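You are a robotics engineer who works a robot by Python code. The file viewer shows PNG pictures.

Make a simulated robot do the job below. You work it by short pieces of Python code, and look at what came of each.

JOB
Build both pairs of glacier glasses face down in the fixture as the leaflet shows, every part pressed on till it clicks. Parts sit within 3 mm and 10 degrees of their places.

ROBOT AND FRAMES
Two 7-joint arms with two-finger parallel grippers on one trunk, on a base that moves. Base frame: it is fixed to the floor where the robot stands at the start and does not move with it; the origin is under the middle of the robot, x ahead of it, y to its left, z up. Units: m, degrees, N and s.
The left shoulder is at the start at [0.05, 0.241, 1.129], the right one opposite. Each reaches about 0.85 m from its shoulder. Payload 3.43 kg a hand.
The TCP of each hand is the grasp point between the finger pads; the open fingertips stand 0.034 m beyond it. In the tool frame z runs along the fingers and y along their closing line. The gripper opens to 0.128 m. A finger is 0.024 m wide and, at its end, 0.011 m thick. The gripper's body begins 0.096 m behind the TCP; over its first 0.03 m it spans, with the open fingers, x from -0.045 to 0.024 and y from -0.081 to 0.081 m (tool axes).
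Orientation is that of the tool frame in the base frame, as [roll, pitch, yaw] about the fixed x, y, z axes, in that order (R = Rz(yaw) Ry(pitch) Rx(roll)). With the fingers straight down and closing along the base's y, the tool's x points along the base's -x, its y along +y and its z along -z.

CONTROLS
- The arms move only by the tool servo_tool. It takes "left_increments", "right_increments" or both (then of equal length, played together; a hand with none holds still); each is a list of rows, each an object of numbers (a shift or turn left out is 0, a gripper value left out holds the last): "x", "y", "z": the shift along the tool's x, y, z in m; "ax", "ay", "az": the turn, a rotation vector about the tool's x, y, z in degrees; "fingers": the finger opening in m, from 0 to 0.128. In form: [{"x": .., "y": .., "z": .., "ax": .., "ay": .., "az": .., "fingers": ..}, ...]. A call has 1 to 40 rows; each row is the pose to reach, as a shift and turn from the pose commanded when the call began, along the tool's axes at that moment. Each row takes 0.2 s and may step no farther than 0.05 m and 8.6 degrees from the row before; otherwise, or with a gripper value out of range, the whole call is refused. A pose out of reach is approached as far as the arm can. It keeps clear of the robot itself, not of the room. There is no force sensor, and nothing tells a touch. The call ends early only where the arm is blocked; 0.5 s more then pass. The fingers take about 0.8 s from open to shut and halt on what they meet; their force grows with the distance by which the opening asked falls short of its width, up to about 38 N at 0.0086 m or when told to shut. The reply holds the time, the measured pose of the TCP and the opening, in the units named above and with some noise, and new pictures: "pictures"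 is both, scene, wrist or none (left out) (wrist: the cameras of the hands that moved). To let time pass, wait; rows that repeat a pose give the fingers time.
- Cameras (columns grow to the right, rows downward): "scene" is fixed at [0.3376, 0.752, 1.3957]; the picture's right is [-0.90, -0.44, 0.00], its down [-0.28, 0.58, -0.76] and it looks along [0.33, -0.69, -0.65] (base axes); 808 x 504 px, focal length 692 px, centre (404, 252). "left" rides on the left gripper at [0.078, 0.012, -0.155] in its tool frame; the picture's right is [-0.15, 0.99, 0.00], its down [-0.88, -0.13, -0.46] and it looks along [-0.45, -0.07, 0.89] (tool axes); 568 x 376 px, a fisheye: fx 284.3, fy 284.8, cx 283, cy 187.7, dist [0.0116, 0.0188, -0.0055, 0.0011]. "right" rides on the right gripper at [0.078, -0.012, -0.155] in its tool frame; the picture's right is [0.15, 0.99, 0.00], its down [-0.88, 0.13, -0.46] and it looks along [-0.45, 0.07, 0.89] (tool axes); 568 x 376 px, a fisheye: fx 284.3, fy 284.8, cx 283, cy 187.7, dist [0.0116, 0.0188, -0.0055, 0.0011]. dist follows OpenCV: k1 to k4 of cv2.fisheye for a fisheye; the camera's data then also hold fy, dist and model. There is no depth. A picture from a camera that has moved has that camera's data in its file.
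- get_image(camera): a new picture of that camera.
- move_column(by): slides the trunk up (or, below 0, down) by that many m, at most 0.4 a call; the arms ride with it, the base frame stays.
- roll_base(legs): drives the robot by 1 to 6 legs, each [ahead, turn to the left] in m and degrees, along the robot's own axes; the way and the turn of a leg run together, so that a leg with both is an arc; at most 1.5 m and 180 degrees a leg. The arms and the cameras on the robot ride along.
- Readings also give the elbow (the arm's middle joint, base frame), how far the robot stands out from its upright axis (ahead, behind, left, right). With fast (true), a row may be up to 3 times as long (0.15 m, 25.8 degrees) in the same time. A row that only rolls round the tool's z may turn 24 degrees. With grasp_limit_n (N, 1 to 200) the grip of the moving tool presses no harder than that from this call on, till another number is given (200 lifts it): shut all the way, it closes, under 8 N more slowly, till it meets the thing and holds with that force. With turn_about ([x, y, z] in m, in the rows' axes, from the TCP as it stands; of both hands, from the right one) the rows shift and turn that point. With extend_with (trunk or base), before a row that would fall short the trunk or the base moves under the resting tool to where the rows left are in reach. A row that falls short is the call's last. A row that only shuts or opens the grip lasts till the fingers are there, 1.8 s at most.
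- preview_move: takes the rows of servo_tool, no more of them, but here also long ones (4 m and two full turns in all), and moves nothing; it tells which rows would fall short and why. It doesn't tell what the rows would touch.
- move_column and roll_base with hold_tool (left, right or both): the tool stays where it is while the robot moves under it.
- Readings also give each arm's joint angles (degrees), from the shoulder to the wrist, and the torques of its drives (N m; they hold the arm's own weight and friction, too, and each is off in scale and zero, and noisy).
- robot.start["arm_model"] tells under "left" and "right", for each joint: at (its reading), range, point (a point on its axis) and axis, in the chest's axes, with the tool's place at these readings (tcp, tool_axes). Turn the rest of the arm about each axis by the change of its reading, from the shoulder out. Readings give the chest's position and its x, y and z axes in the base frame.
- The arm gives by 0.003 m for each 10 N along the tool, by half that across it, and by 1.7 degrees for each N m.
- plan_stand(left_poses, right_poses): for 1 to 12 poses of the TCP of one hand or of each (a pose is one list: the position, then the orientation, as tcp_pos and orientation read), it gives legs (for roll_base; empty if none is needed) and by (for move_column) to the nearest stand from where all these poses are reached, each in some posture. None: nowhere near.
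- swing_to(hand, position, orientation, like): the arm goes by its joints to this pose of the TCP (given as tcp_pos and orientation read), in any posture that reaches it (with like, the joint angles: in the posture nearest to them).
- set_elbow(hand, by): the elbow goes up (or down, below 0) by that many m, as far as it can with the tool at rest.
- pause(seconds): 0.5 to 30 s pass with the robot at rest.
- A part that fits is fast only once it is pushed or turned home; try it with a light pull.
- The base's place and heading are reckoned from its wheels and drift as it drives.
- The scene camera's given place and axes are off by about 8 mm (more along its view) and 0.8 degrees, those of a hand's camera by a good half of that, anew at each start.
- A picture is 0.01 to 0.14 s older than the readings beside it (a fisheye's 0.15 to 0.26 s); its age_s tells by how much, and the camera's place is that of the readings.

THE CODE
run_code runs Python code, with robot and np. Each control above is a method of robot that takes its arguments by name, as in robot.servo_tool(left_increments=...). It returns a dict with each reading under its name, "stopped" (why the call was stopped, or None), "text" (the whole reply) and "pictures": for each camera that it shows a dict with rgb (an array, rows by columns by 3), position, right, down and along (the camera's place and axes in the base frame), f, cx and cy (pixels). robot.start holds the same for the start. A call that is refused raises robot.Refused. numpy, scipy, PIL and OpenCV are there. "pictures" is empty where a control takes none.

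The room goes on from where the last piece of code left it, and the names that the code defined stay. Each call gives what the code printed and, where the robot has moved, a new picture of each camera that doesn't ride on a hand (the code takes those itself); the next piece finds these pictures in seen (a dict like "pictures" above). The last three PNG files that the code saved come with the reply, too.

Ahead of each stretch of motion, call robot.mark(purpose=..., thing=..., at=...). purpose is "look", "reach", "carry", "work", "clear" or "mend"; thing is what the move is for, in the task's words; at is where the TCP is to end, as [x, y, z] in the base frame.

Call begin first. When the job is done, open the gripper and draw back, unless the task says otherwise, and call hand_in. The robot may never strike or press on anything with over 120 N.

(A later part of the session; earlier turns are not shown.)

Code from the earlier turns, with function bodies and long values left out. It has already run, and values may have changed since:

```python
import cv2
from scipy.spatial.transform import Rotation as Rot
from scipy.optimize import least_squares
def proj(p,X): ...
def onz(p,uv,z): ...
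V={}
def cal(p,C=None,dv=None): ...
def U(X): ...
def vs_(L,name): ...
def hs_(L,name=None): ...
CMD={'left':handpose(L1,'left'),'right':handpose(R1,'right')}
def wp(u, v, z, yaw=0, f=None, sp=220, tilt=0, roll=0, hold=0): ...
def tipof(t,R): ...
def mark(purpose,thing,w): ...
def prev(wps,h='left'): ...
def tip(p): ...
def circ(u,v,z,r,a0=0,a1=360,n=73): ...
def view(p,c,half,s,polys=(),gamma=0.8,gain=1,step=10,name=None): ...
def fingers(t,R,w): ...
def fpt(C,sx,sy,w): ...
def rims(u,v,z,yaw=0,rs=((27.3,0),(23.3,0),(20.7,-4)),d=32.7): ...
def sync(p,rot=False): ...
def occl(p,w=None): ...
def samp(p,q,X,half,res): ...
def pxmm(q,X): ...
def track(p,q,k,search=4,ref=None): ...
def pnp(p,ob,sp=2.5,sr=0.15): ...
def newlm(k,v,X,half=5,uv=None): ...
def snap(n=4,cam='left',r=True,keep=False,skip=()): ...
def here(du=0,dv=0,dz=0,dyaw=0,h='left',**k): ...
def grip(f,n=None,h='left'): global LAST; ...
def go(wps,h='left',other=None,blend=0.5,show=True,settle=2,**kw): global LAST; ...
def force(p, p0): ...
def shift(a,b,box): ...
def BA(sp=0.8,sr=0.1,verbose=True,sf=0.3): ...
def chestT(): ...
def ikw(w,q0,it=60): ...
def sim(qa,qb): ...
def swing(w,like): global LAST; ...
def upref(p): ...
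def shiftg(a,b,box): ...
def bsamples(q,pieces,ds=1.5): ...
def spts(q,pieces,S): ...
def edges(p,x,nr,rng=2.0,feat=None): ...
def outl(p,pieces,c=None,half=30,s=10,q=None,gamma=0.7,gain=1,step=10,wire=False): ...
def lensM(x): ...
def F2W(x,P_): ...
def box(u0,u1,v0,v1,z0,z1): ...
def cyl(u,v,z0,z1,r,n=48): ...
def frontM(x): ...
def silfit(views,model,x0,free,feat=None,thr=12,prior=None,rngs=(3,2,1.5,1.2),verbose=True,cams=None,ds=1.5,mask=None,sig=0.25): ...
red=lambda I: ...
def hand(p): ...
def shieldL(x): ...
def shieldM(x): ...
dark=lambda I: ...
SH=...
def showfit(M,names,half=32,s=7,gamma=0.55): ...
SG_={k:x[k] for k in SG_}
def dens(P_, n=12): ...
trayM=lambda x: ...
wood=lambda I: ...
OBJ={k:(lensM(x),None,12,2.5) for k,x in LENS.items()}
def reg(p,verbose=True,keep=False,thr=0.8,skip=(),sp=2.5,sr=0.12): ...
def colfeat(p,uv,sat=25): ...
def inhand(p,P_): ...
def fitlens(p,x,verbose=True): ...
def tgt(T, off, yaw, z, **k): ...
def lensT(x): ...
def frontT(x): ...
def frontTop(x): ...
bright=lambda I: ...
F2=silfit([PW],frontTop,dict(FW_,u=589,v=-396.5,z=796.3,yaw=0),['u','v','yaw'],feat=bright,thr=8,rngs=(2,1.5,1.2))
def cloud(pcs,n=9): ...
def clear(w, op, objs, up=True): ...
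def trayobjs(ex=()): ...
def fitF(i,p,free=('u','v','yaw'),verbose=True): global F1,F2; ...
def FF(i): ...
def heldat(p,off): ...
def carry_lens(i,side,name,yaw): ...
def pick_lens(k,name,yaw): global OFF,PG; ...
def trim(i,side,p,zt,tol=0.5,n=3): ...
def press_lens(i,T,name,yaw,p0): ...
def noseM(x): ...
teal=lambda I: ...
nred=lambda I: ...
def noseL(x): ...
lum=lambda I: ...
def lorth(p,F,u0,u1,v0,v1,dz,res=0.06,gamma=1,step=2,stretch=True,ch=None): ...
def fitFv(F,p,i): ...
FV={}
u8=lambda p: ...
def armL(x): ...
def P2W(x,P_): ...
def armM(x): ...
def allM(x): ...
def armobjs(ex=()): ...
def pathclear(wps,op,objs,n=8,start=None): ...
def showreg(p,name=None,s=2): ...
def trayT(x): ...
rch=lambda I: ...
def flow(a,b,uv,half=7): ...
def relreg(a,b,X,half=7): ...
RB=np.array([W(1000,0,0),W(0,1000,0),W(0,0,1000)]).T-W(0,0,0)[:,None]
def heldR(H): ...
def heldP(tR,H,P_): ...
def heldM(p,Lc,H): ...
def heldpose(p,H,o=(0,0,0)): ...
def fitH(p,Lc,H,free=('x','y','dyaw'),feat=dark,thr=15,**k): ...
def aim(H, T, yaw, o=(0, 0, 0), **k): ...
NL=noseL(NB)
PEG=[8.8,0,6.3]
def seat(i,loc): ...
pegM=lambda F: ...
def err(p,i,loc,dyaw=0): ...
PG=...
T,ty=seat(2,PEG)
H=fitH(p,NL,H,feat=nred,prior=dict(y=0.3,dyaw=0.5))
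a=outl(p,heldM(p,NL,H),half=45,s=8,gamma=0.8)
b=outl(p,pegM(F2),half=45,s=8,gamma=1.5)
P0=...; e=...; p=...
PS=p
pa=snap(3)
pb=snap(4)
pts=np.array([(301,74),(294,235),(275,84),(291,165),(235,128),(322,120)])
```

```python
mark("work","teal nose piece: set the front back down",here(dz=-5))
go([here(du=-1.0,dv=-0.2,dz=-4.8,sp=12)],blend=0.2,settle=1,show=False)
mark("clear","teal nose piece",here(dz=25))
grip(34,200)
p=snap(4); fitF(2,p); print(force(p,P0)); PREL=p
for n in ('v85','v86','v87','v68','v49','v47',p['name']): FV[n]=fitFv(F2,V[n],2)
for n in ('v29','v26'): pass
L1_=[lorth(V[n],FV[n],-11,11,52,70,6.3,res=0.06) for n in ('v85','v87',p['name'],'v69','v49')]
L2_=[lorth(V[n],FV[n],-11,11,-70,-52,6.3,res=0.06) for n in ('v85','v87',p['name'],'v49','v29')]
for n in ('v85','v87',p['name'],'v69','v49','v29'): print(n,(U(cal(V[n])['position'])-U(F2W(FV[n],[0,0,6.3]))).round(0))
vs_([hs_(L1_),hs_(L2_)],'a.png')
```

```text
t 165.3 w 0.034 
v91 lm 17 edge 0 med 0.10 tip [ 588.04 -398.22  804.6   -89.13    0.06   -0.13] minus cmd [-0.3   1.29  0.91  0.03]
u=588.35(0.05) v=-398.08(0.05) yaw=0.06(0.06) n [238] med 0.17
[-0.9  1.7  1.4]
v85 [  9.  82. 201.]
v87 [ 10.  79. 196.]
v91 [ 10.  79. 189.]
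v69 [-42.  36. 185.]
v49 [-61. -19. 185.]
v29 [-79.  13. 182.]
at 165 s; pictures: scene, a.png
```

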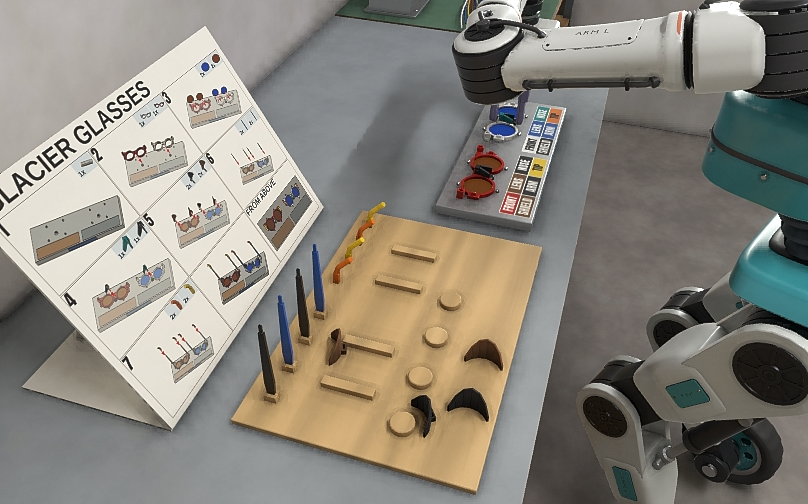

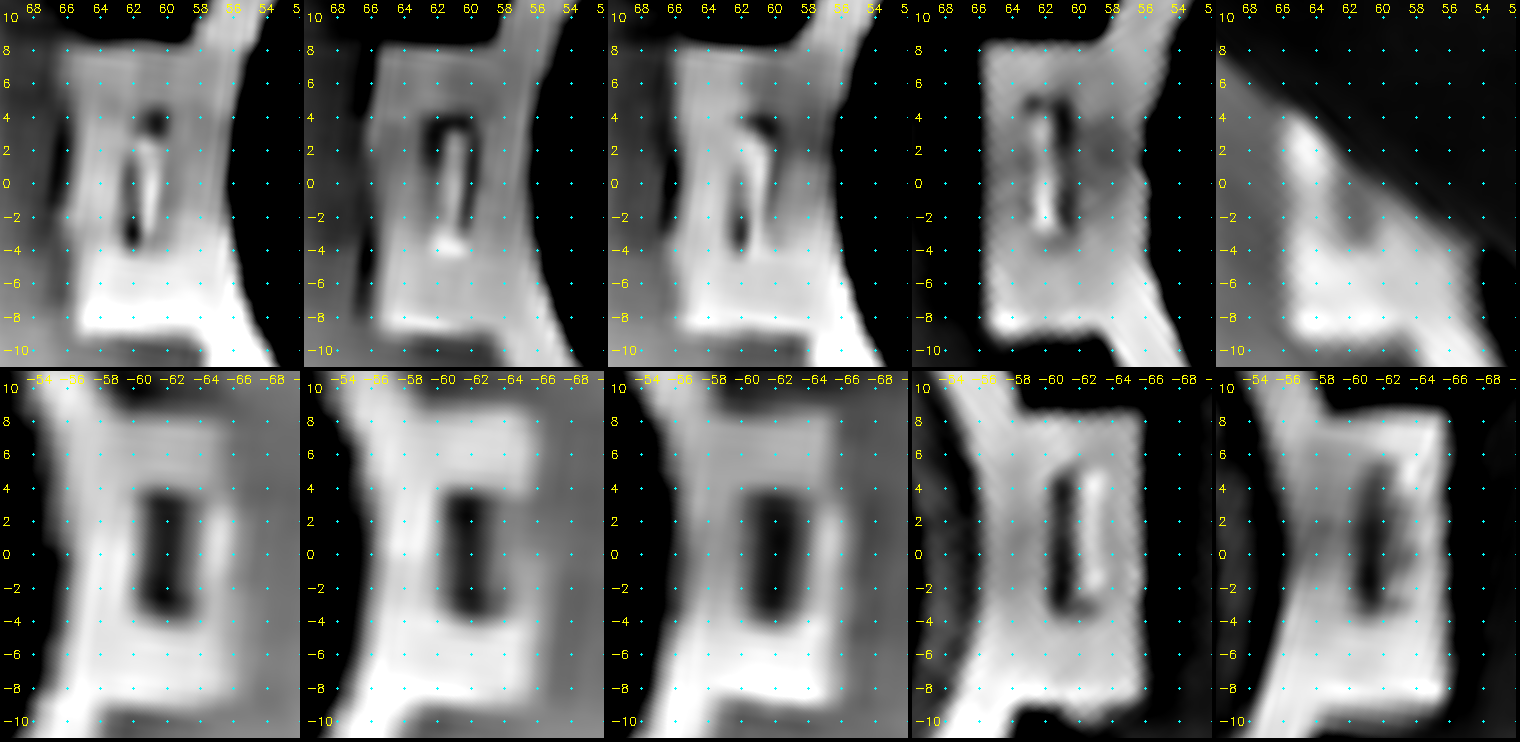

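```python
print(SG_); print({k:{a:round(b,2) for a,b in x.items() if a in 'u v z yaw'.split()} for k,x in SH.items()})
rows=[]
for k,x in SH.items():
    c=[]
    for n,p in V.items():
        if p['cam']!='left' or 'w' not in p: continue
        q=cal(p); uv=proj(q,F2W(x,[3.4,0,7]))
        if not(10<uv[0]<558 and 10<uv[1]<366) or occl(p)[int(uv[1]),int(uv[0])]: continue
        d=U(q['position'])-U(F2W(x,[3.4,0,7])); a=np.radians(x['yaw']); lx=d[0]*np.cos(a)+d[1]*np.sin(a); ly=-d[0]*np.sin(a)+d[1]*np.cos(a)
        if lx>-5 and np.linalg.norm(d)<270: c.append((round(np.linalg.norm(d)),n,round(lx),round(ly),round(d[2])))
    c.sort(); print(k,c[:8])
    if c: rows.append(hs_([lorth(V[a[1]],x,-4,12,-9,9,7,res=0.06,gamma=0.5) for a in c[:5]]))
vs_(rows,'a.png')
```

```text
{'R': 25.25262933725452, 'th': 2.1241933640699817, 'A': 59.642554841841815, 'h0': 31.324536395815137, 'h1': 26.767979014932806, 'h2': 18.270389578346823, 'h3': 8.092604781762022, 'rc': 6.658585951297862, 'cw': 5.941071055833332, 'ch': 7.050157144271016, 'lean': -0.04191117480032634}
{'k1': {'z': 785.6, 'u': 542.14, 'v': 243.32, 'yaw': -144.64}, 'k2': {'z': 785.6, 'u': 502.59, 'v': 215.04, 'yaw': -89.77}, 'b1': {'z': 785.6, 'u': 502.6, 'v': 140.27, 'yaw': -89.94}, 'b2': {'z': 785.6, 'u': 666.97, 'v': 182.97, 'yaw': -160.36}}
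k1 [(192, 'v23', 2, 34, 189), (193, 'v24', 3, 34, 190), (193, 'v52', 37, 26, 188), (194, 'v33', 46, -10, 188), (195, 'v32', 47, -11, 189), (195, 'v51', 38, 26, 189), (200, 'v50', 37, 26, 195), (221, 'v31', 47, -11, 216)]
k2 [(190, 'v52', 13, 21, 188), (191, 'v51', 13, 20, 189), (196, 'v50', 13, 21, 195), (202, 'v44', 74, 9, 188), (203, 'v43', 74, 9, 189), (211, 'v42', 73, 8, 198)]
b1 [(188, 'v44', -1, 9, 188), (189, 'v43', -1, 9, 189), (190, 'v62', 5, 22, 188), (191, 'v61', 4, 21, 189), (198, 'v42', -2, 9, 198), (198, 'v60', 6, 20, 197)]
b2 [(219, 'v23', 90, -65, 189), (235, 'v52', 126, -63, 188), (236, 'v51', 127, -63, 189), (240, 'v50', 126, -63, 195), (240, 'v62', 148, 1, 188), (241, 'v61', 148, -1, 189), (248, 'v60', 150, 0, 197), (256, 'v33', 144, -96, 188)]
at 165 s; pictures: a.png
```

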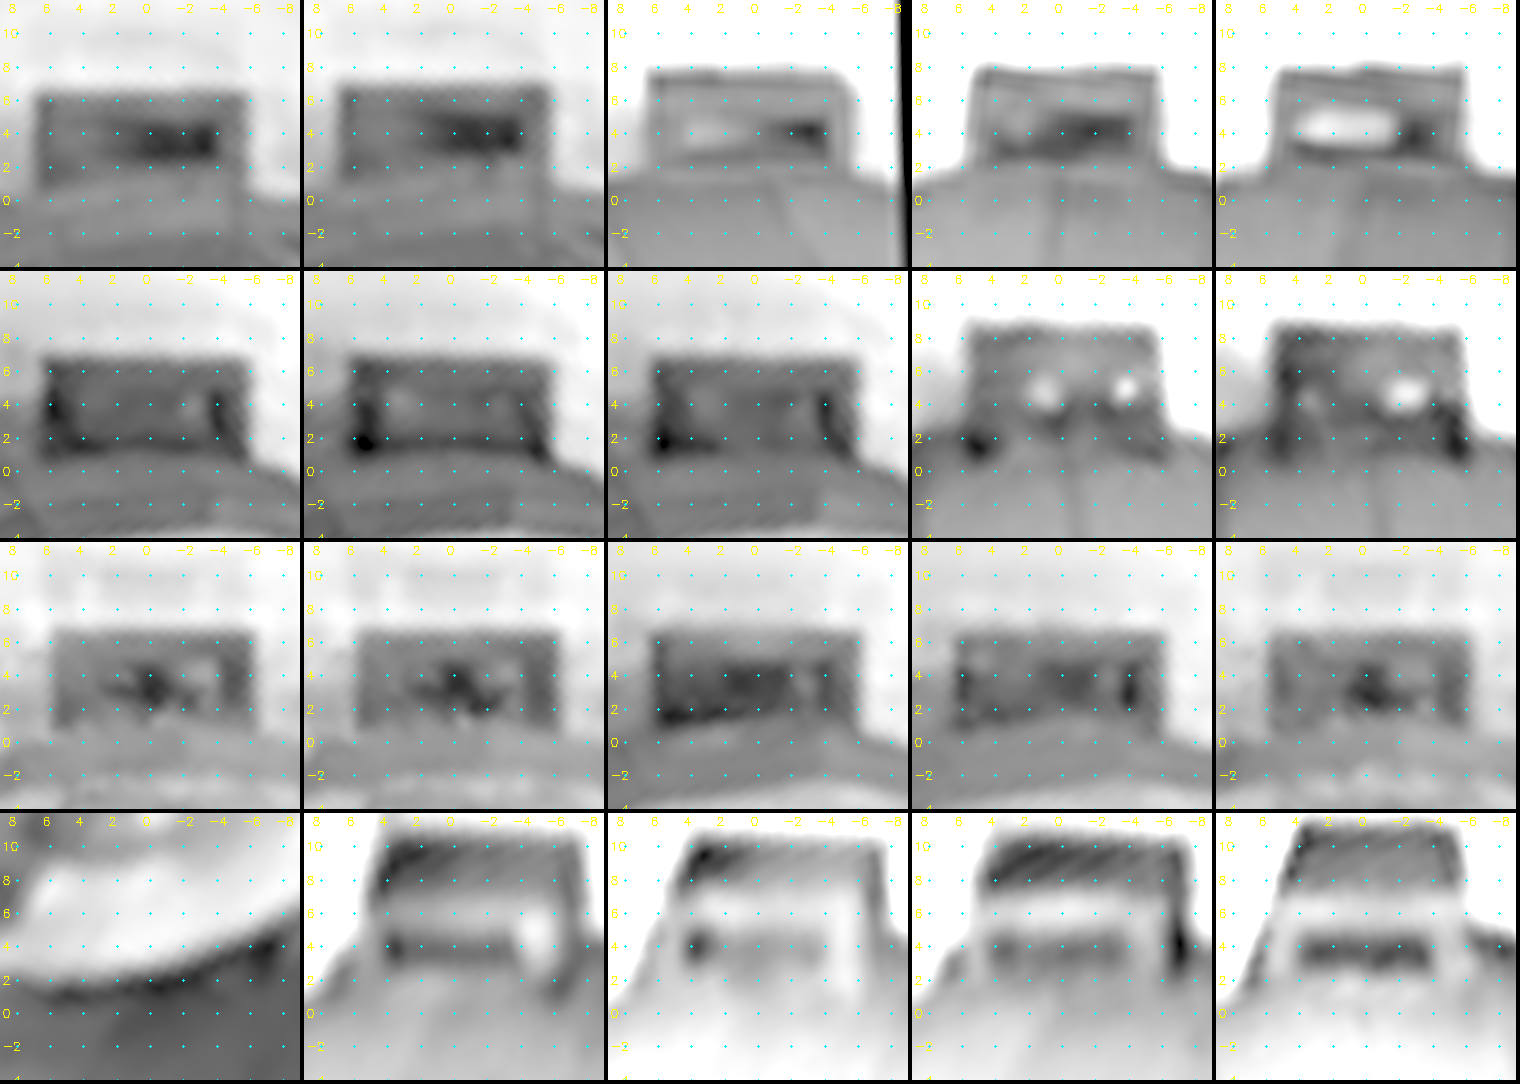

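```python
SL=shieldL(dict(SG_)); SLOT=(3.55,0,0)
def reach_shield(k,side,name,via=()):
    x=SH[k]; G=U(F2W(x,[-1.55,0,0])); yw=(x['yaw']-90*side+180)%360-180
    print('clear',clear(wp(G[0],G[1],797.5,yw),20,{**trayobjs(),**armobjs()}))
    mark("reach",name,wp(G[0],G[1],797.5,yw))
    go(list(via)+[wp(G[0],G[1],842,yw),wp(G[0],G[1],808,yw,sp=70)],settle=2)
    p=snap(4); xs=silfit([p],shieldM,dict(SG_,**x),['u','v','yaw'],feat=dark,thr=10,rngs=(2,1.5,1.2),ds=1); print(inhand(p,F2W(x,[-1.55,0,0])).round(2)); return p,G,yw
sync(PREL); c=tipof(*CMD['left'])
p,G,yw=reach_shield('k2',-1,"black shield",[here(dz=26,sp=100),wp(570,-300,850,-70,f=20)])
showreg(p,'a.png');
```

```text
clear {'k2': 5.2}
t 169.9 rows 23 cmd [502.6 216.6 808.    0.2] read [500.3 217.5 808.3   0.3] w 0.0198 q [64, 130, -91, 116, 96, -64, 11] chest 1.1283
v92 lm 3 edge 266 med 0.19 tip [502.99 215.73 806.67   0.36   0.07   0.07] minus cmd [ 0.4  -0.86 -1.33  0.13]
u=502.56(0.09) v=215.20(0.05) yaw=-90.12(0.25) n [145] med 0.21
[ 0.42  0.89 21.07]
k1 9 mean -0.08 med|.| 0.15; k2 73 mean 0.07 med|.| 0.26; b1 81 mean 0.11 med|.| 0.20; tray 111 mean 0.23 med|.| 0.16;
at 170 s; pictures: scene, a.png
```

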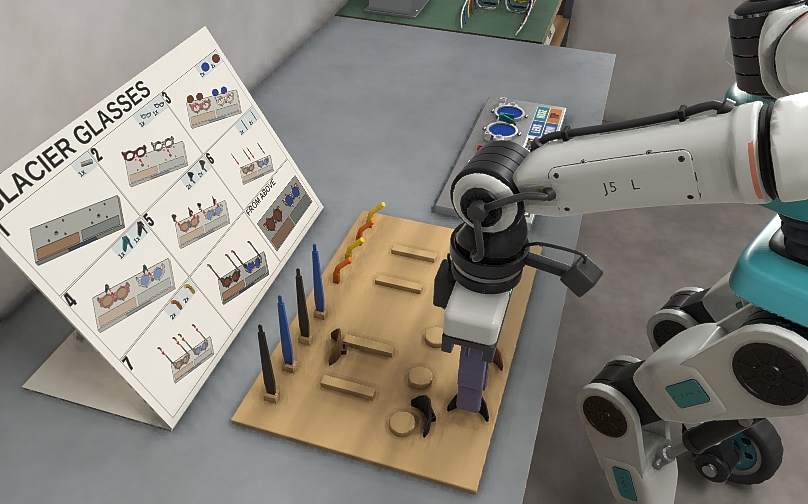

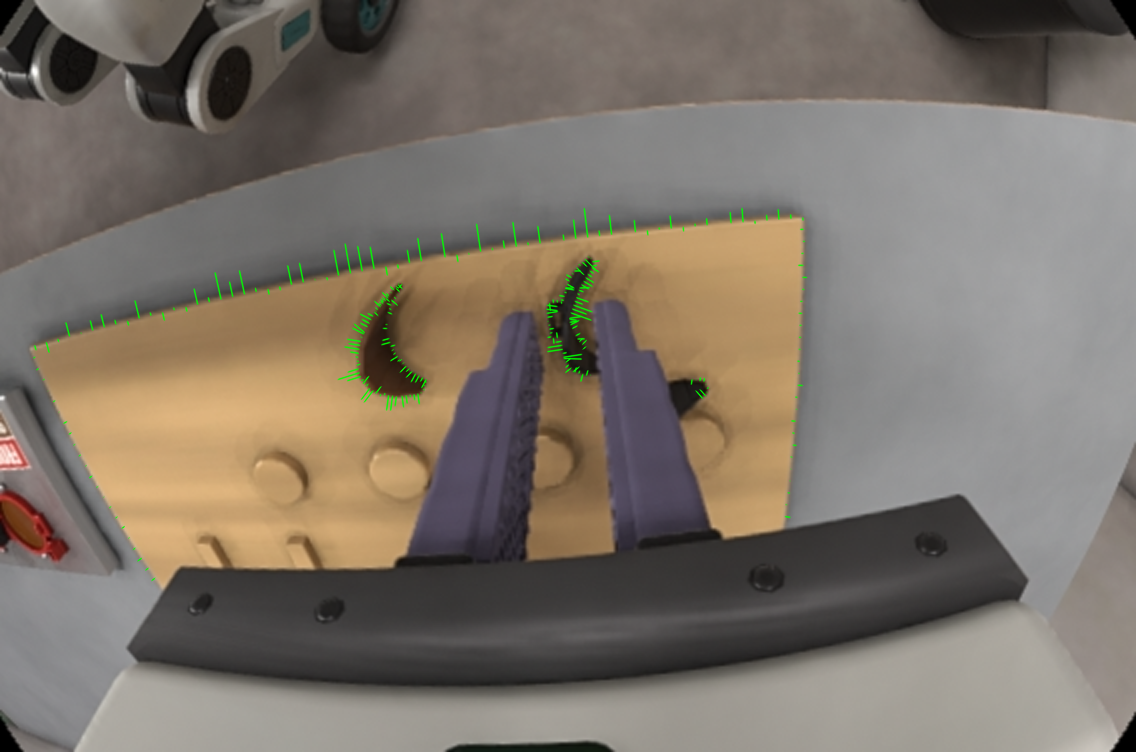

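```python
def grasp_shield(k,side,p,G,yw,zg=797.6):
    global PG,H,PPRE
    x=dict(SG_,**SH[k]); sync(p)
    go([wp(G[0],G[1],zg,yw,sp=22,f=14)],blend=0.2,settle=2)
    PPRE=p=snap(3); o=inhand(p,F2W(x,[-1.55,0,0])); print(o.round(2)); assert abs(o[0])<2 and abs(o[1])<2.5 and 9<o[2]<15
    r=grip(0,30); OBJ.pop(k); PG=snap(4)
    o=inhand(PG,F2W(x,[0,0,0])); H=dict(x=o[0],y=1.55*side,z=o[2],dyaw=90.0*side); print('before',H)
    H=fitH(PG,SL,H,thr=10,prior=dict(x=1.5,y=1,dyaw=3))
    hs_([outl(p,shieldM(x),c=(287,160),half=45,s=8,gamma=0.6),outl(PG,heldM(PG,SL,H),c=(287,160),half=45,s=8,gamma=0.6)],'a.png')
grasp_shield('k2',-1,p,G,yw)
```

```text
t 171.2 rows 6 cmd [502.6 216.6 797.6   0.2] read [499.6 218.2 800.2   0.3] w 0.0139 q [64, 130, -93, 116, 95, -62, 11] chest 1.1283
v93 lm 3 edge 241 med 0.15 tip [502.04 217.11 797.67   0.32   0.05   0.06] minus cmd [-0.55  0.52  0.07  0.09]
[-0.54 -0.51 12.07]
t 172.2 w 0.0047 
v94 lm 3 edge 214 med 0.15 tip [502.13 217.12 797.81   0.31   0.06   0.06] minus cmd [-0.46  0.53  0.21  0.08]
before {'x': np.float64(-0.438884592334292), 'y': -1.55, 'z': np.float64(12.20831856258797), 'dyaw': -90.0}
x=-0.59(0.22) y=-1.75(0.27) dyaw=-88.53(0.83) n [45] med 0.21
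at 172 s; pictures: scene, a.png
```

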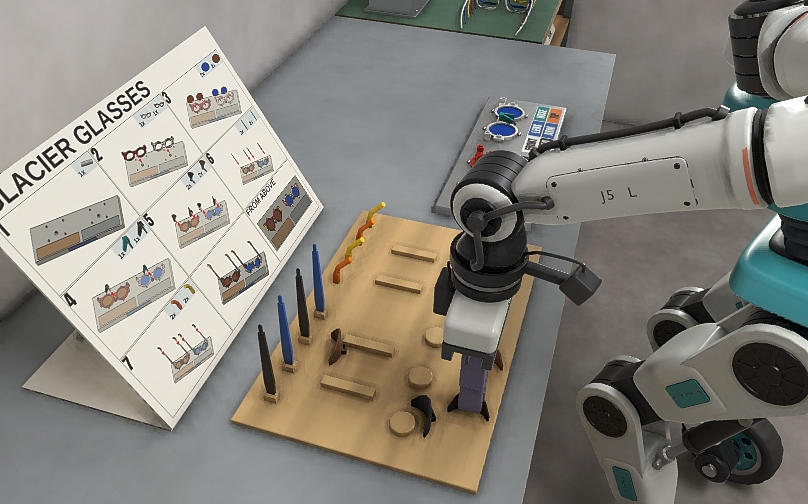

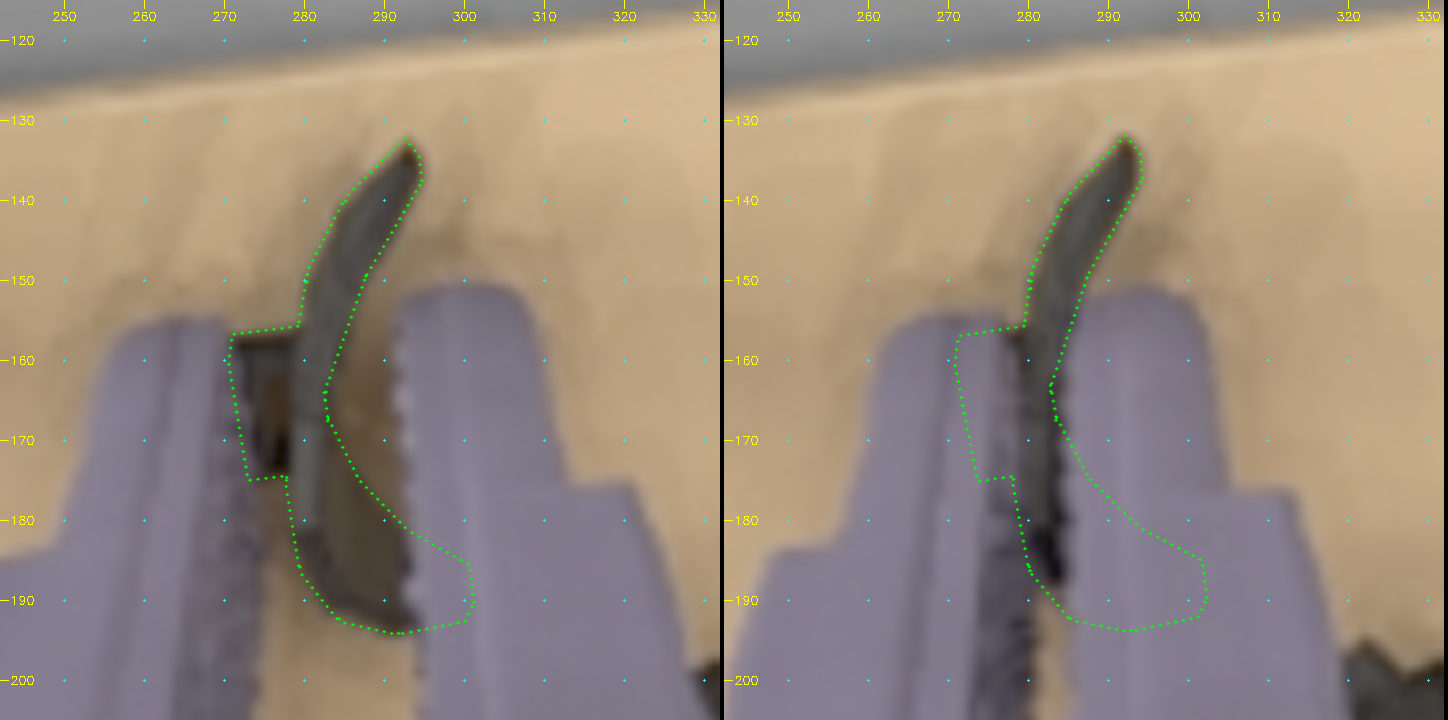

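```python
def err(p,i,loc,dyaw=0,o=(0,0,0)):
    T,ty=seat(i,loc); e=heldpose(p,H,o)-np.r_[T,ty+dyaw,0,0]; e[3]=(e[3]+180)%360-180; return e
def align(p,i,loc,dyaw,o,zh,tol=0.55,n=4,zt=1.0):
    for it in range(n+1):
        e=err(p,i,loc,dyaw,o); print('err',e.round(2))
        if (np.abs(e[:2]).max()<tol and e[2]<zh+zt+0.8) or it==n: break
        dz=zh+(0.5 if it==0 else 0)-e[2]; dz=min(dz,-0.3) if e[2]>zh-0.3 else max(dz,0); g=0.85 if np.hypot(*e[:2])>1.5 else 0.7
        go([here(du=-g*e[0],dv=-g*e[1],dz=dz,dyaw=-e[3] if abs(e[3])>0.8 else 0,sp=15 if abs(dz)>2 else 8)],blend=0.15,settle=2,show=False)
        p=snap(4); fitF(i,p)
    return p,e
def carry_shield(i,side,name,via):
    global H
    loc=[0,61.45*side,6.3]; T,ty=seat(i,loc); ty+=90*side; sync(PG)
    mark("carry",name,aim(H,T,ty,SLOT))
    go(list(via)+[aim(H,T+[0,0,38],ty,SLOT),aim(H,T+[0,0,9],ty,SLOT,sp=55)],settle=2)
    p=snap(4); fitF(i,p); return p,loc
p,loc=carry_shield(2,-1,"black shield",[here(dz=42,sp=110),wp(540,100,858,0)])
print((flow(PG,p,[(292,135),(288,142)],4)-[(292,135),(288,142)]).round(2))
H2=fitH(p,SL,H,thr=10,prior=dict(x=0.5,y=0.3,dyaw=1))
print(err(p,2,loc,-90,SLOT).round(2))
hs_([outl(p,heldM(p,SL,H),c=(287,160),half=45,s=8,gamma=0.8),outl(p,frontTop(F2),c=(320,160),half=(80,60),s=6,gamma=1)],'a.png')
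```

```text
t 177.3 rows 25 cmd [ 587.9 -454.2  823.8   -1.4] read [ 585.8 -453.8  827.1   -1.4] w 0.0047 q [76, 9, -75, 74, 73, -98, 87] chest 1.1314
v95 lm 44 edge 6 med 0.05 tip [ 589.47 -453.66  825.7    -1.57    0.14    0.1 ] minus cmd [ 1.61  0.55  1.89 -0.17]
u=588.10(0.04) v=-398.21(0.06) yaw=0.06(0.06) n [243] med 0.15
[[29.42 -8.31]
 [ 8.48 -8.3 ]]
x=-0.35(0.23) y=-1.66(0.20) dyaw=-89.04(0.57) n [35] med 0.33
[ 1.88  0.66 10.9  -0.16 -0.1  -0.14]
at 177 s; pictures: scene, a.png
```

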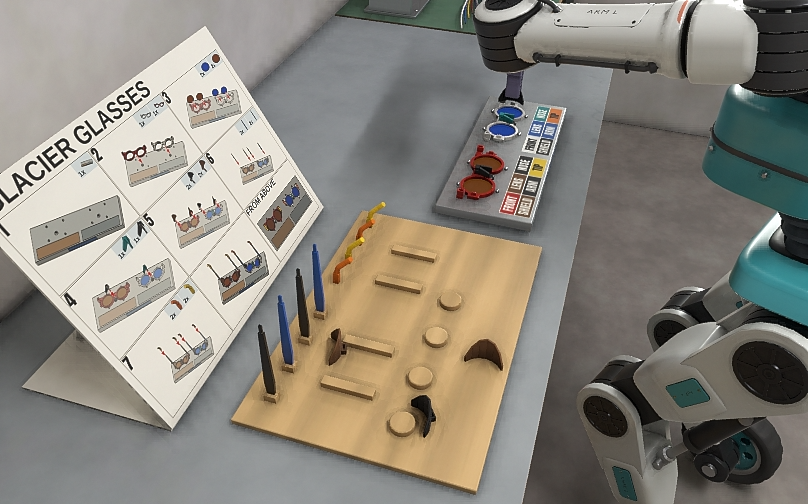

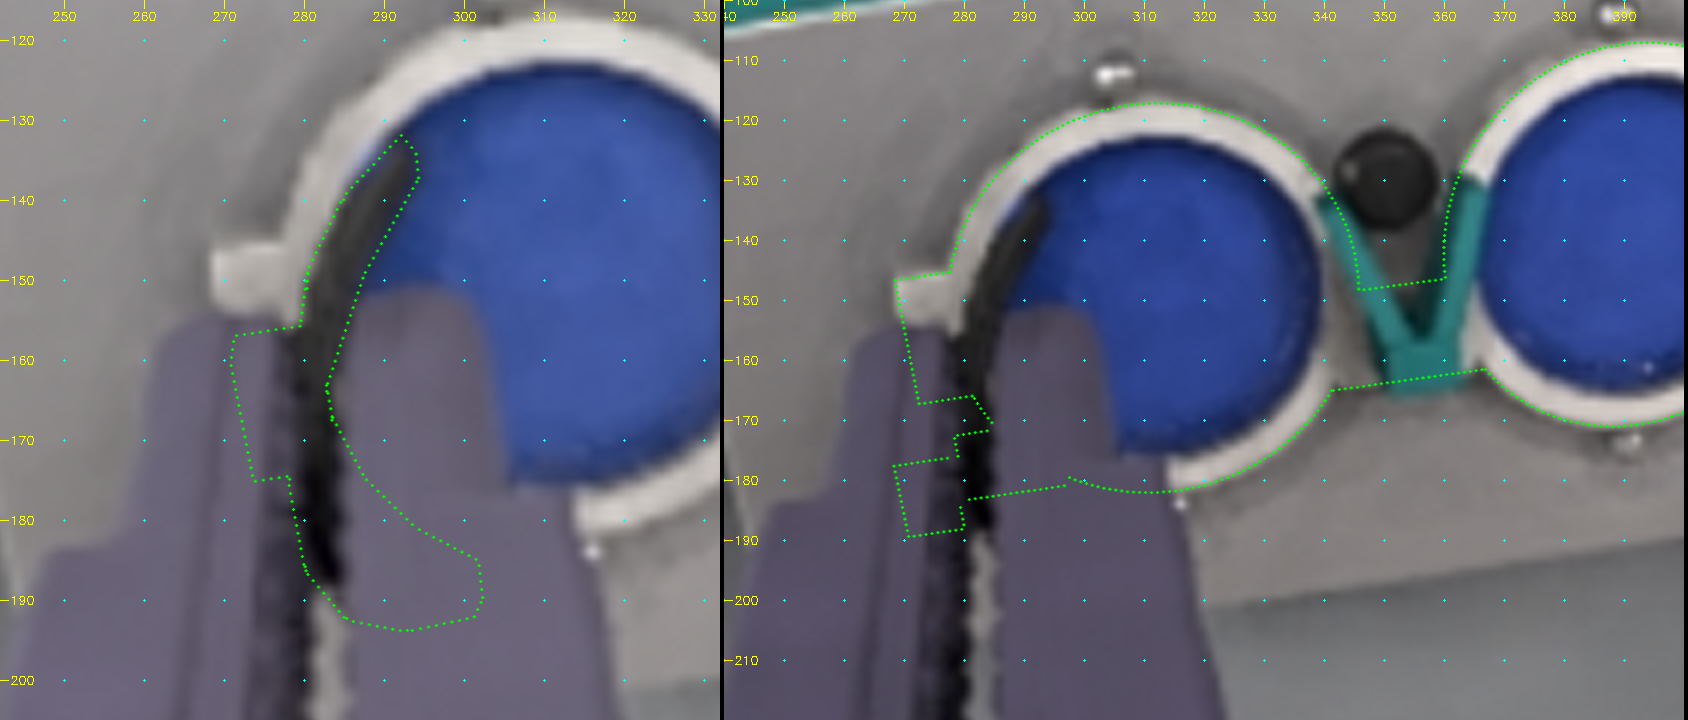

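```python
H.update(x=-0.5,y=-1.65,dyaw=-88.8)
p,e=align(p,2,loc,-90,SLOT,6.0)
def insert(p,e,i,loc,dyaw,o,name):
    global P0
    P0=p; mark("work",name+": press home",here(dz=-e[2]))
    go([here(du=-0.5*e[0],dv=-0.5*e[1],dz=-e[2]-0.5,sp=10)],blend=0.1,settle=2,show=False)
    p=snap(4); fitF(i,p); e=err(p,i,loc,dyaw,o); print('in: err',e.round(2),'force',force(p,P0)); return p,e
if np.abs(e[:2]).max()<0.6:
    p,e=insert(p,e,2,loc,-90,SLOT,"black shield")
hs_([outl(p,heldM(p,SL,H),c=(287,160),half=45,s=8,gamma=0.8),view(p,(287,160),45,8)],'a.png')
```

```text
err [ 1.77  0.77 10.9  -0.43 -0.1  -0.14]
v96 lm 42 edge 5 med 0.05 tip [ 587.75 -455.14  821.18   -1.56    0.1     0.04] minus cmd [ 1.39 -0.28  1.78 -0.15]
u=588.16(0.04) v=-398.16(0.06) yaw=0.16(0.07) n [236] med 0.16
err [-0.13 -0.76  6.38 -0.51 -0.05 -0.1 ]
v97 lm 42 edge 4 med 0.04 tip [ 588.13 -453.35  821.16   -1.57    0.14    0.05] minus cmd [ 1.68  0.98  2.13 -0.16]
u=588.15(0.04) v=-398.16(0.06) yaw=0.17(0.06) n [230] med 0.14
err [ 0.25  1.03  6.35 -0.54 -0.05 -0.14]
v98 lm 42 edge 4 med 0.06 tip [ 587.5  -454.67  821.08   -1.56    0.13    0.04] minus cmd [ 1.23  0.39  2.41 -0.15]
u=588.08(0.04) v=-398.15(0.06) yaw=0.06(0.07) n [233] med 0.16
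err [-0.19 -0.29  6.28 -0.42 -0.04 -0.13]
v99 lm 42 edge 2 med 0.05 tip [ 586.91 -455.91  815.04   -1.57    0.18    0.03] minus cmd [ 0.55 -1.    3.14 -0.16]
u=588.39(0.04) v=-399.29(0.06) yaw=-0.85(0.06) n [225] med 0.15
in: err [-0.1  -0.4   0.23  0.48 -0.03 -0.18] force [ 1.3 -4.2 -4.4]
at 182 s; pictures: scene, a.png
```

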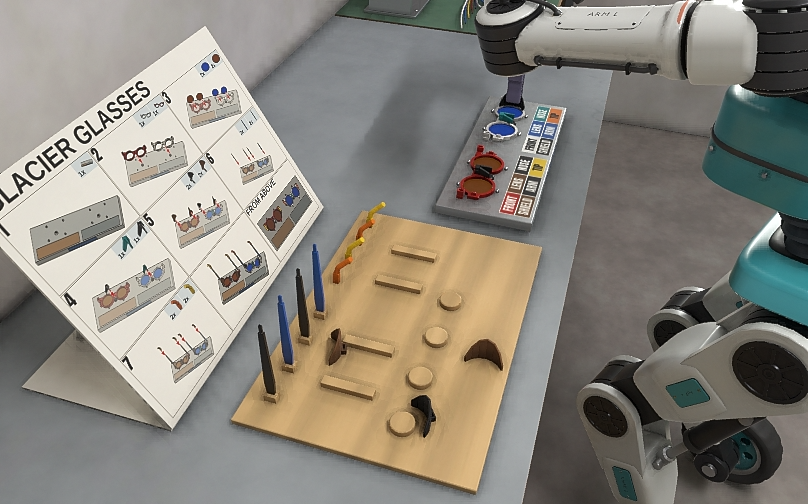

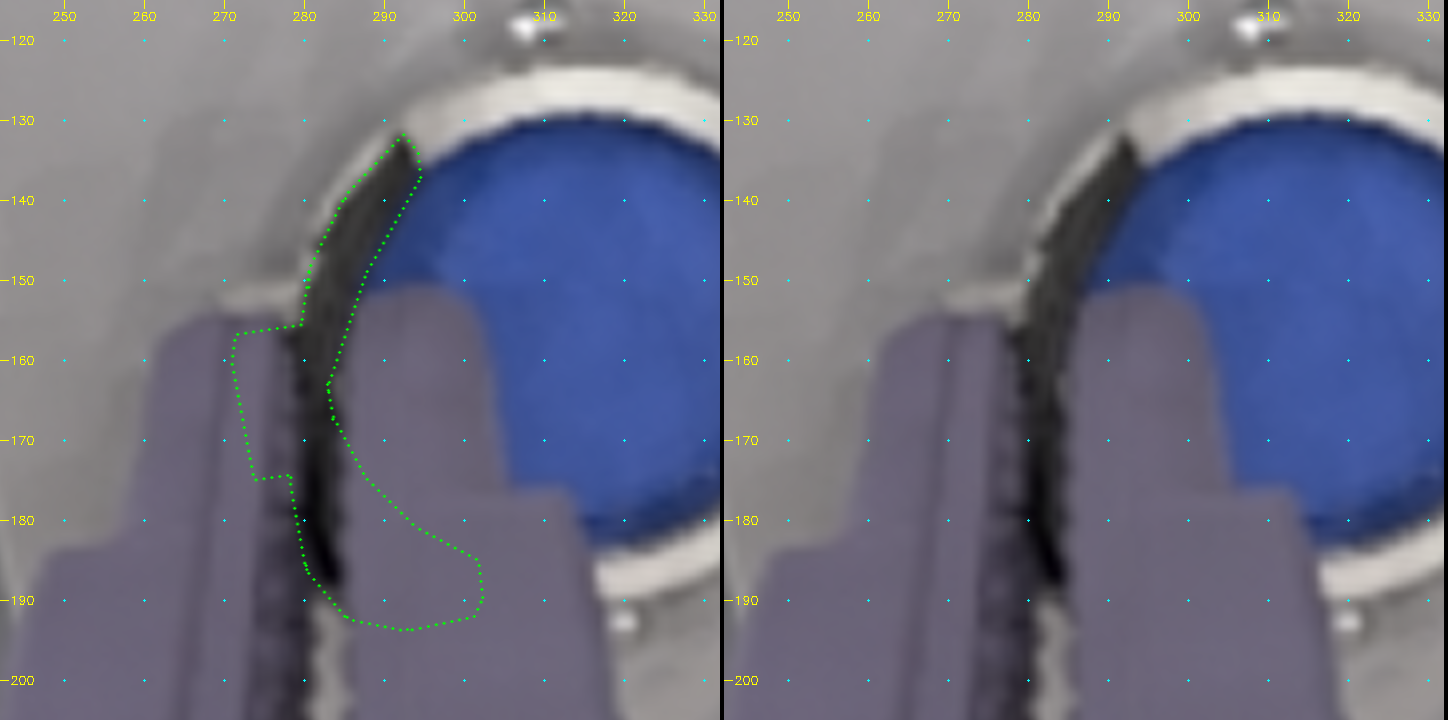

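```python
def press_pull(p,i,loc,dyaw,o,name,over=13,up=4.3,duv=(0,0)):
    global PS,PA,PB
    PS=p
    go([here(dz=-over,sp=22)],blend=0.2,settle=1,show=False)
    PA=pa=snap(3); fitF(i,pa); print('pressed: err',err(pa,i,loc,dyaw,o).round(2),'force',force(pa,P0))
    mark("work",name+": light pull",here(dz=over+up))
    go([here(du=duv[0],dv=duv[1],dz=over+up,sp=25)],blend=0.2,settle=2,show=False)
    PB=pb=snap(4); print('pulled: err',err(pb,i,loc,dyaw,o).round(2),'force',force(pb,P0))
    return pulled(i,pa,pb)
FPTS=[[0,33,6.3],[-25,33,6.3],[25,33,6.3],[0,-33,6.3],[-25,-33,6.3],[25,-33,6.3],[19.1,66,14],[19.1,-66,14],[0,62,8],[0,-62,8],[8.8,0,17],[-12,9,14],[-12,-9,14],[-18,15,6.3],[-18,-15,6.3],[18,15,6.3],[18,-15,6.3],[-18,51,6.3],[-18,-51,6.3]]
def pulled(i,pa,pb):
    F=dict(FF(i),z=796.3); X=F2W(F,FPTS); qa,qb=cal(pa),cal(pb); uv=proj(qa,X); oc=cv2.dilate(occl(pa),np.ones((11,11),np.uint8))
    ok=np.array([8<a[0]<560 and 8<a[1]<368 and not oc[int(a[1]),int(a[0])] for a in uv]); ok[[0,3]]=False
    fl=flow(pa,pb,uv[ok],5)-uv[ok]; st=(proj(qb,X)-uv)[ok]
    print('hand rose %.1f; front shift in picture'%(tip(pb)[2]-tip(pa)[2]),np.median(fl,0).round(2),'med abs %.2f'%np.median(np.linalg.norm(fl,axis=1)),'| if it had stayed',np.median(st,0).round(2),'med abs %.2f'%np.median(np.linalg.norm(st,axis=1)),'n',ok.sum())
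    return np.median(np.linalg.norm(fl,axis=1))<0.5*np.median(np.linalg.norm(st,axis=1))
held=press_pull(p,2,loc,-90,SLOT,"black shield",duv=(0.3,0.7)); print(held)
vs_([view(q_,(345,150),(100,50),5,gamma=0.9) for q_ in(PA,PB)],'a.png')
```

```text
v100 lm 42 edge 2 med 0.05 tip [ 586.86 -456.05  814.95   -1.62    0.37    0.05] minus cmd [ 0.5  -1.14 16.05 -0.21]
u=588.49(0.04) v=-399.20(0.06) yaw=-0.93(0.06) n [221] med 0.18
pressed: err [-0.13 -0.64  0.15  0.51 -0.06 -0.37] force [  2.   -9.4 -28.9]
v101 lm 42 edge 2 med 0.05 tip [ 586.66 -453.91  816.75   -1.63    0.16    0.14] minus cmd [ 0.    0.3   0.55 -0.23]
pulled: err [-0.38  1.49  1.95  0.49 -0.14 -0.16] force [ 2.9 -5.5 -2.6]
hand rose 1.8; front shift in picture [-0.48 -0.03] med abs 0.62 | if it had stayed [-3.2  -0.12] med abs 3.21 n 14
True
at 184 s; pictures: scene, a.png
```

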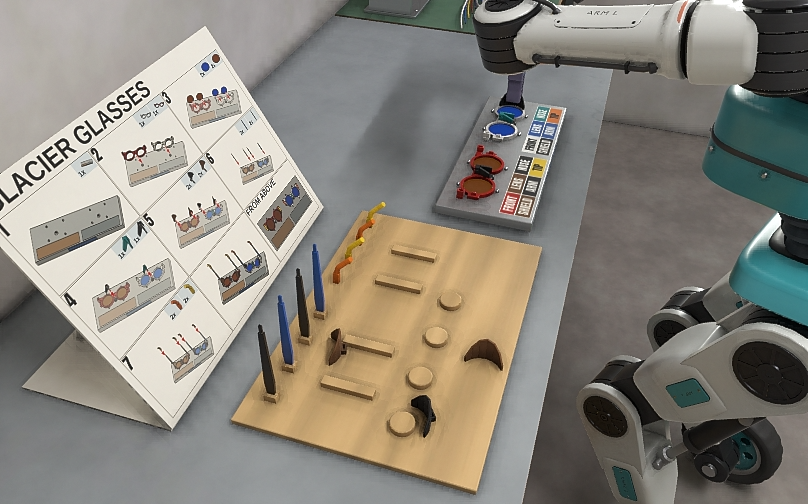

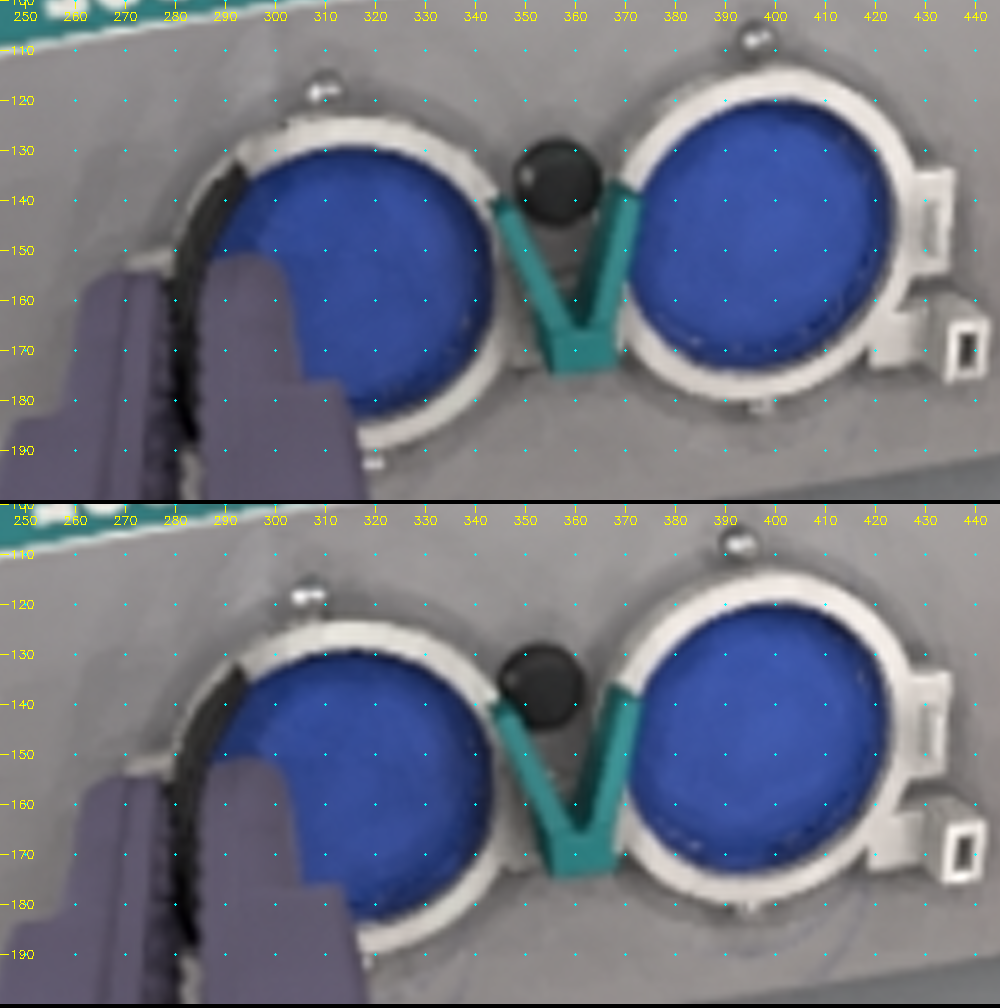

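```python
def relfront(i,pa,pb,loc,show=True):
    # motion of the front relative to the hand between two pictures: drop at the joint, tilts, turn
    F=dict(FF(i),z=796.3); ang=np.radians(np.arange(0,360,20))
    Lc=np.array([[25.2*np.cos(a),s*33+25.2*np.sin(a),6.3] for s in(-1,1) for a in ang]+[[19.1,s*66,14] for s in(-1,1)]+[[a*8,s*65,6.3] for a in(-1,1) for s in(-1,1)])
    X=F2W(F,Lc); qa=cal(pa); uv=proj(qa,X); oc=cv2.dilate(occl(pa),np.ones((9,9),np.uint8))
    ok=np.array([8<a[0]<560 and 8<a[1]<368 and not oc[int(a[1]),int(a[0])] for a in uv])
    ok&=np.abs(Lc[:,1])>18
    if abs(loc[1])>50: ok&=~((np.abs(Lc[:,1]-loc[1])<18)&(Lc[:,0]>-24))
    ga,gb=[cv2.GaussianBlur(p['rgb'].astype(np.float32),(0,0),0.7) for p in(pa,pb)]
    off=np.array([[a,b] for a in range(-3,4) for b in range(-3,4)],float)
    pix=(uv[ok][:,None]+off[None]).reshape(-1,2); zz=np.repeat(X[ok,2],len(off)); P3=onz(qa,pix,zz); c=F2W(F,loc)
    Lp=(U(P3)-U(F2W(F,[0,0,0]))); r_=np.hypot(Lp[:,0],np.abs(Lp[:,1])-33); keep=(r_<25.5)|(np.repeat(np.abs(Lc[ok,1]),len(off))>60); P3=P3[keep]; pix=pix[keep]
    S=lambda g,x:cv2.remap(g,x[None,:,0].astype(np.float32),x[None,:,1].astype(np.float32),cv2.INTER_CUBIC)[0]
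    from scipy.ndimage import map_coordinates as mc
    S=lambda g,x:np.stack([mc(g[...,k],[x[:,1],x[:,0]],order=1) for k in range(3)],-1)
    Ia=S(ga,pix)
    def f(y):
        Y=(P3-c)@Rot.from_rotvec(RB@np.radians(y[3:6])).as_matrix().T+c+RB@y[:3]*1e-3
        return np.r_[((S(gb,proj(qa,Y))*(1+y[6])+y[7]-Ia)/25).ravel(),y[:2]/0.04,y[3:6]/[1,0.3,0.3]]
    s=least_squares(f,np.zeros(8),loss='soft_l1',diff_step=None,x_scale=[1,1,1,1,1,1,.1,10]); y=s.x
    print('hand rose %.1f; front against hand: du,dv,dz'%(tip(pb)[2]-tip(pa)[2]),y[:3].round(2),'rot',y[3:6].round(2),'n',len(pix)); return y
relfront(2,PA,PB,loc); relfront(2,PS,PA,loc)
Fk=dict(F2); F2.update(u=589.3,v=-397.9,yaw=0.3); relfront(2,V['v89'],V['v90'],PEG); F2.update(Fk); relfront(1,V['v78'],V['v80'],PEG);
Fk=dict(F2); F2.update(u=588.15,v=-398.16,yaw=0.1); relfront(2,V['v96'],V['v95'],loc); F2.update(Fk)
```

```text
hand rose 1.8; front against hand: du,dv,dz [-0.   -0.12 -0.05] rot [-0.36  0.   -0.02] n 532
hand rose -0.1; front against hand: du,dv,dz [0.01 0.07 0.03] rot [ 0.21  0.   -0.  ] n 533
hand rose 4.6; front against hand: du,dv,dz [-0.    0.01 -0.  ] rot [0.02 0.03 0.  ] n 605
hand rose 3.2; front against hand: du,dv,dz [-0.    0.01 -0.02] rot [ 0.05 -0.01  0.02] n 605
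hand rose 4.5; front against hand: du,dv,dz [-1.04 -0.9  -5.29] rot [-0.24 -1.19  0.16] n 544
at 184 s; pictures: none, as the robot has not moved
```

```python
def set_down(i,name,du=0,dv=0,dz=-3,dyaw=0,op=20):
    global PREL
    mark("work",name+": set the front back down",here(dz=dz))
    go([here(du=du,dv=dv,dz=dz,dyaw=dyaw,sp=12)],blend=0.15,settle=1,show=False)
    mark("clear",name,here(dz=28))
    grip(op,200); PREL=p=snap(4); fitF(i,p); sync(p)
set_down(2,"black shield",du=0.7,dv=-0.3,dz=-3.2,dyaw=0.6)
p,G,yw=reach_shield('k1',1,"black shield",[here(dz=32,sp=100),wp(570,-300,858,25)])
hs_([showreg(p),view(PREL,(330,160),(90,90),4)],'a.png');
```

```text
t 186.0 w 0.0196 
v102 lm 42 edge 4 med 0.05 tip [ 588.59 -453.43  813.98   -0.7     0.11   -0.19] minus cmd [1.23 1.08 0.99 0.11]
u=589.29(0.04) v=-396.92(0.06) yaw=0.08(0.06) n [238] med 0.16
clear {'k1': 5.2}
t 191.3 rows 26 cmd [543.4 244.2 808.  125.4] read [539.9 242.7 810.9 125.2] w 0.0196 q [64, 124, -89, 105, 99, -66, 131] chest 1.1283
v103 lm 1 edge 383 med 0.20 tip [542.49 243.   807.07 125.13   0.02  -0.19] minus cmd [-0.91 -1.21 -0.93 -0.22]
u=542.08(0.06) v=243.18(0.08) yaw=-144.34(0.25) n [110] med 0.09
[-0.46 -1.51 21.46]
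k1 56 mean 0.04 med|.| 0.17; b1 78 mean 0.10 med|.| 0.21; b2 56 mean 0.28 med|.| 0.23; tray 91 mean -0.08 med|.| 0.15; arm1 51 mean 0.11 med|.| 0.18; arm2 52 mean 0.24 med|.| 0.26; arm3 1 mean 0.28 med|.| 0.28;
at 191 s; pictures: scene, a.png
```

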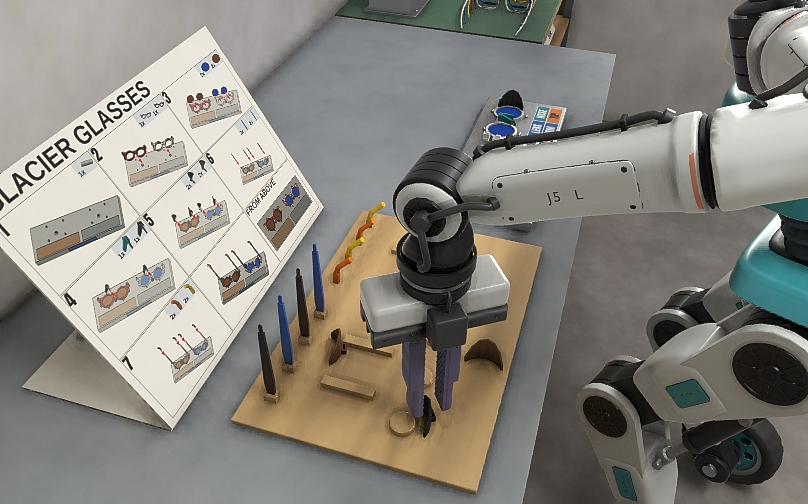

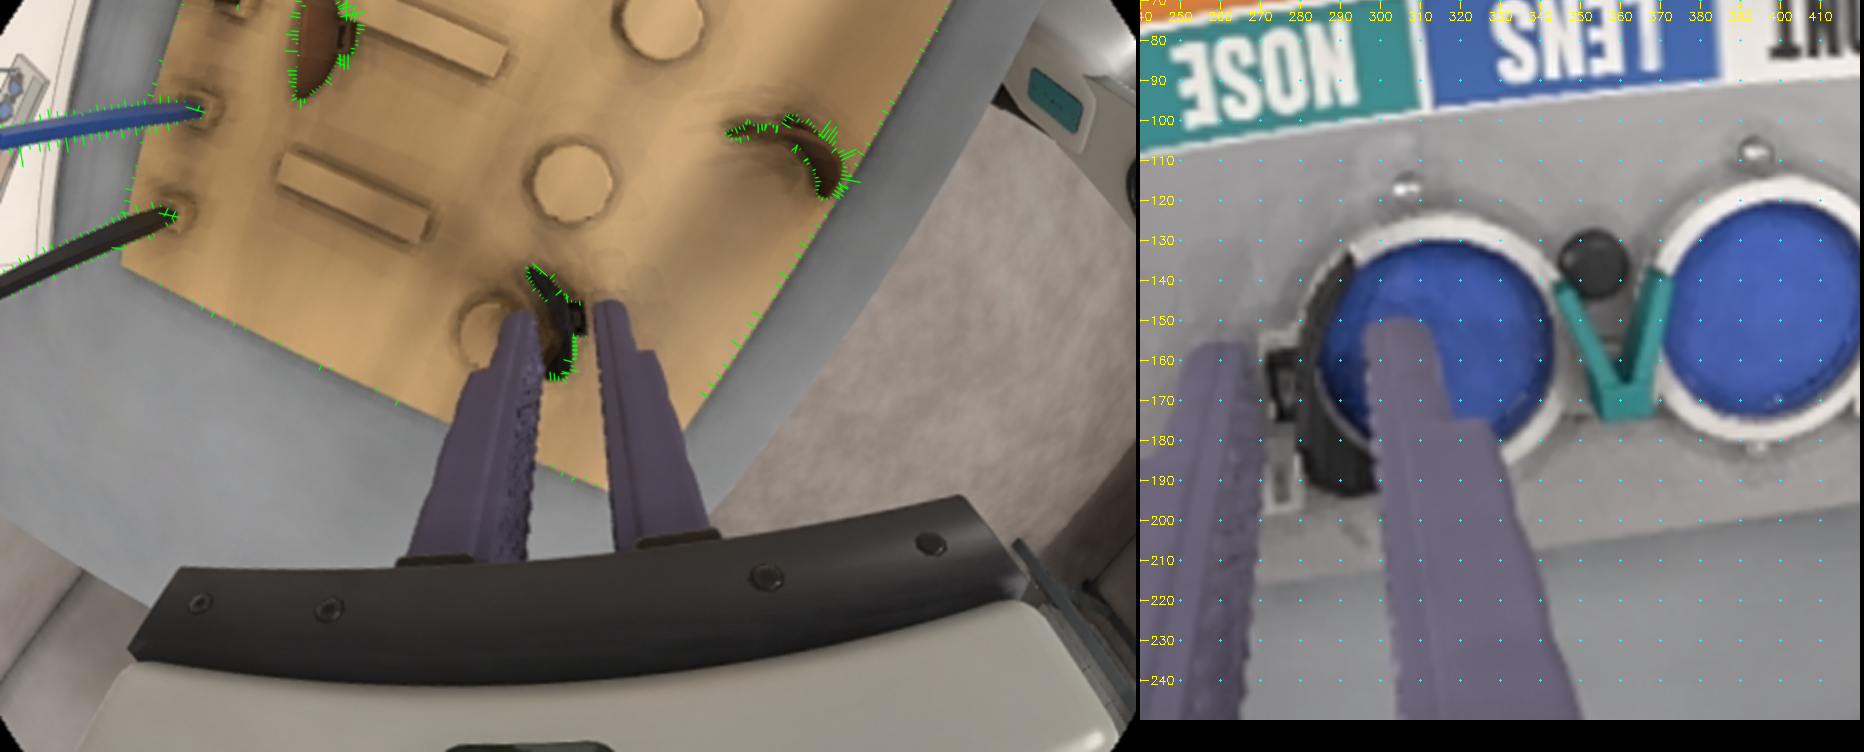

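```python
grasp_shield('k1',1,p,G,yw)
```

```text
t 192.6 rows 6 cmd [543.4 244.2 797.6 125.4] read [541.7 244.7 800.  125.2] w 0.0136 q [64, 123, -91, 105, 99, -65, 131] chest 1.1283
v104 lm 0 edge 364 med 0.20 tip [542.59 244.04 797.48 125.15   0.05  -0.19] minus cmd [-0.81 -0.18 -0.12 -0.21]
[ 0.33 -0.81 11.88]
t 194.2 w 0.0049 
v105 lm 1 edge 319 med 0.19 tip [543.26 243.74 797.81 125.21   0.05  -0.14] minus cmd [-0.14 -0.47  0.21 -0.14]
before {'x': np.float64(-0.2875792846170413), 'y': 1.55, 'z': np.float64(12.210388557615081), 'dyaw': 90.0}
x=0.38(0.20) y=1.35(0.26) dyaw=90.32(0.84) n [35] med 0.12
at 194 s; pictures: scene, a.png
```

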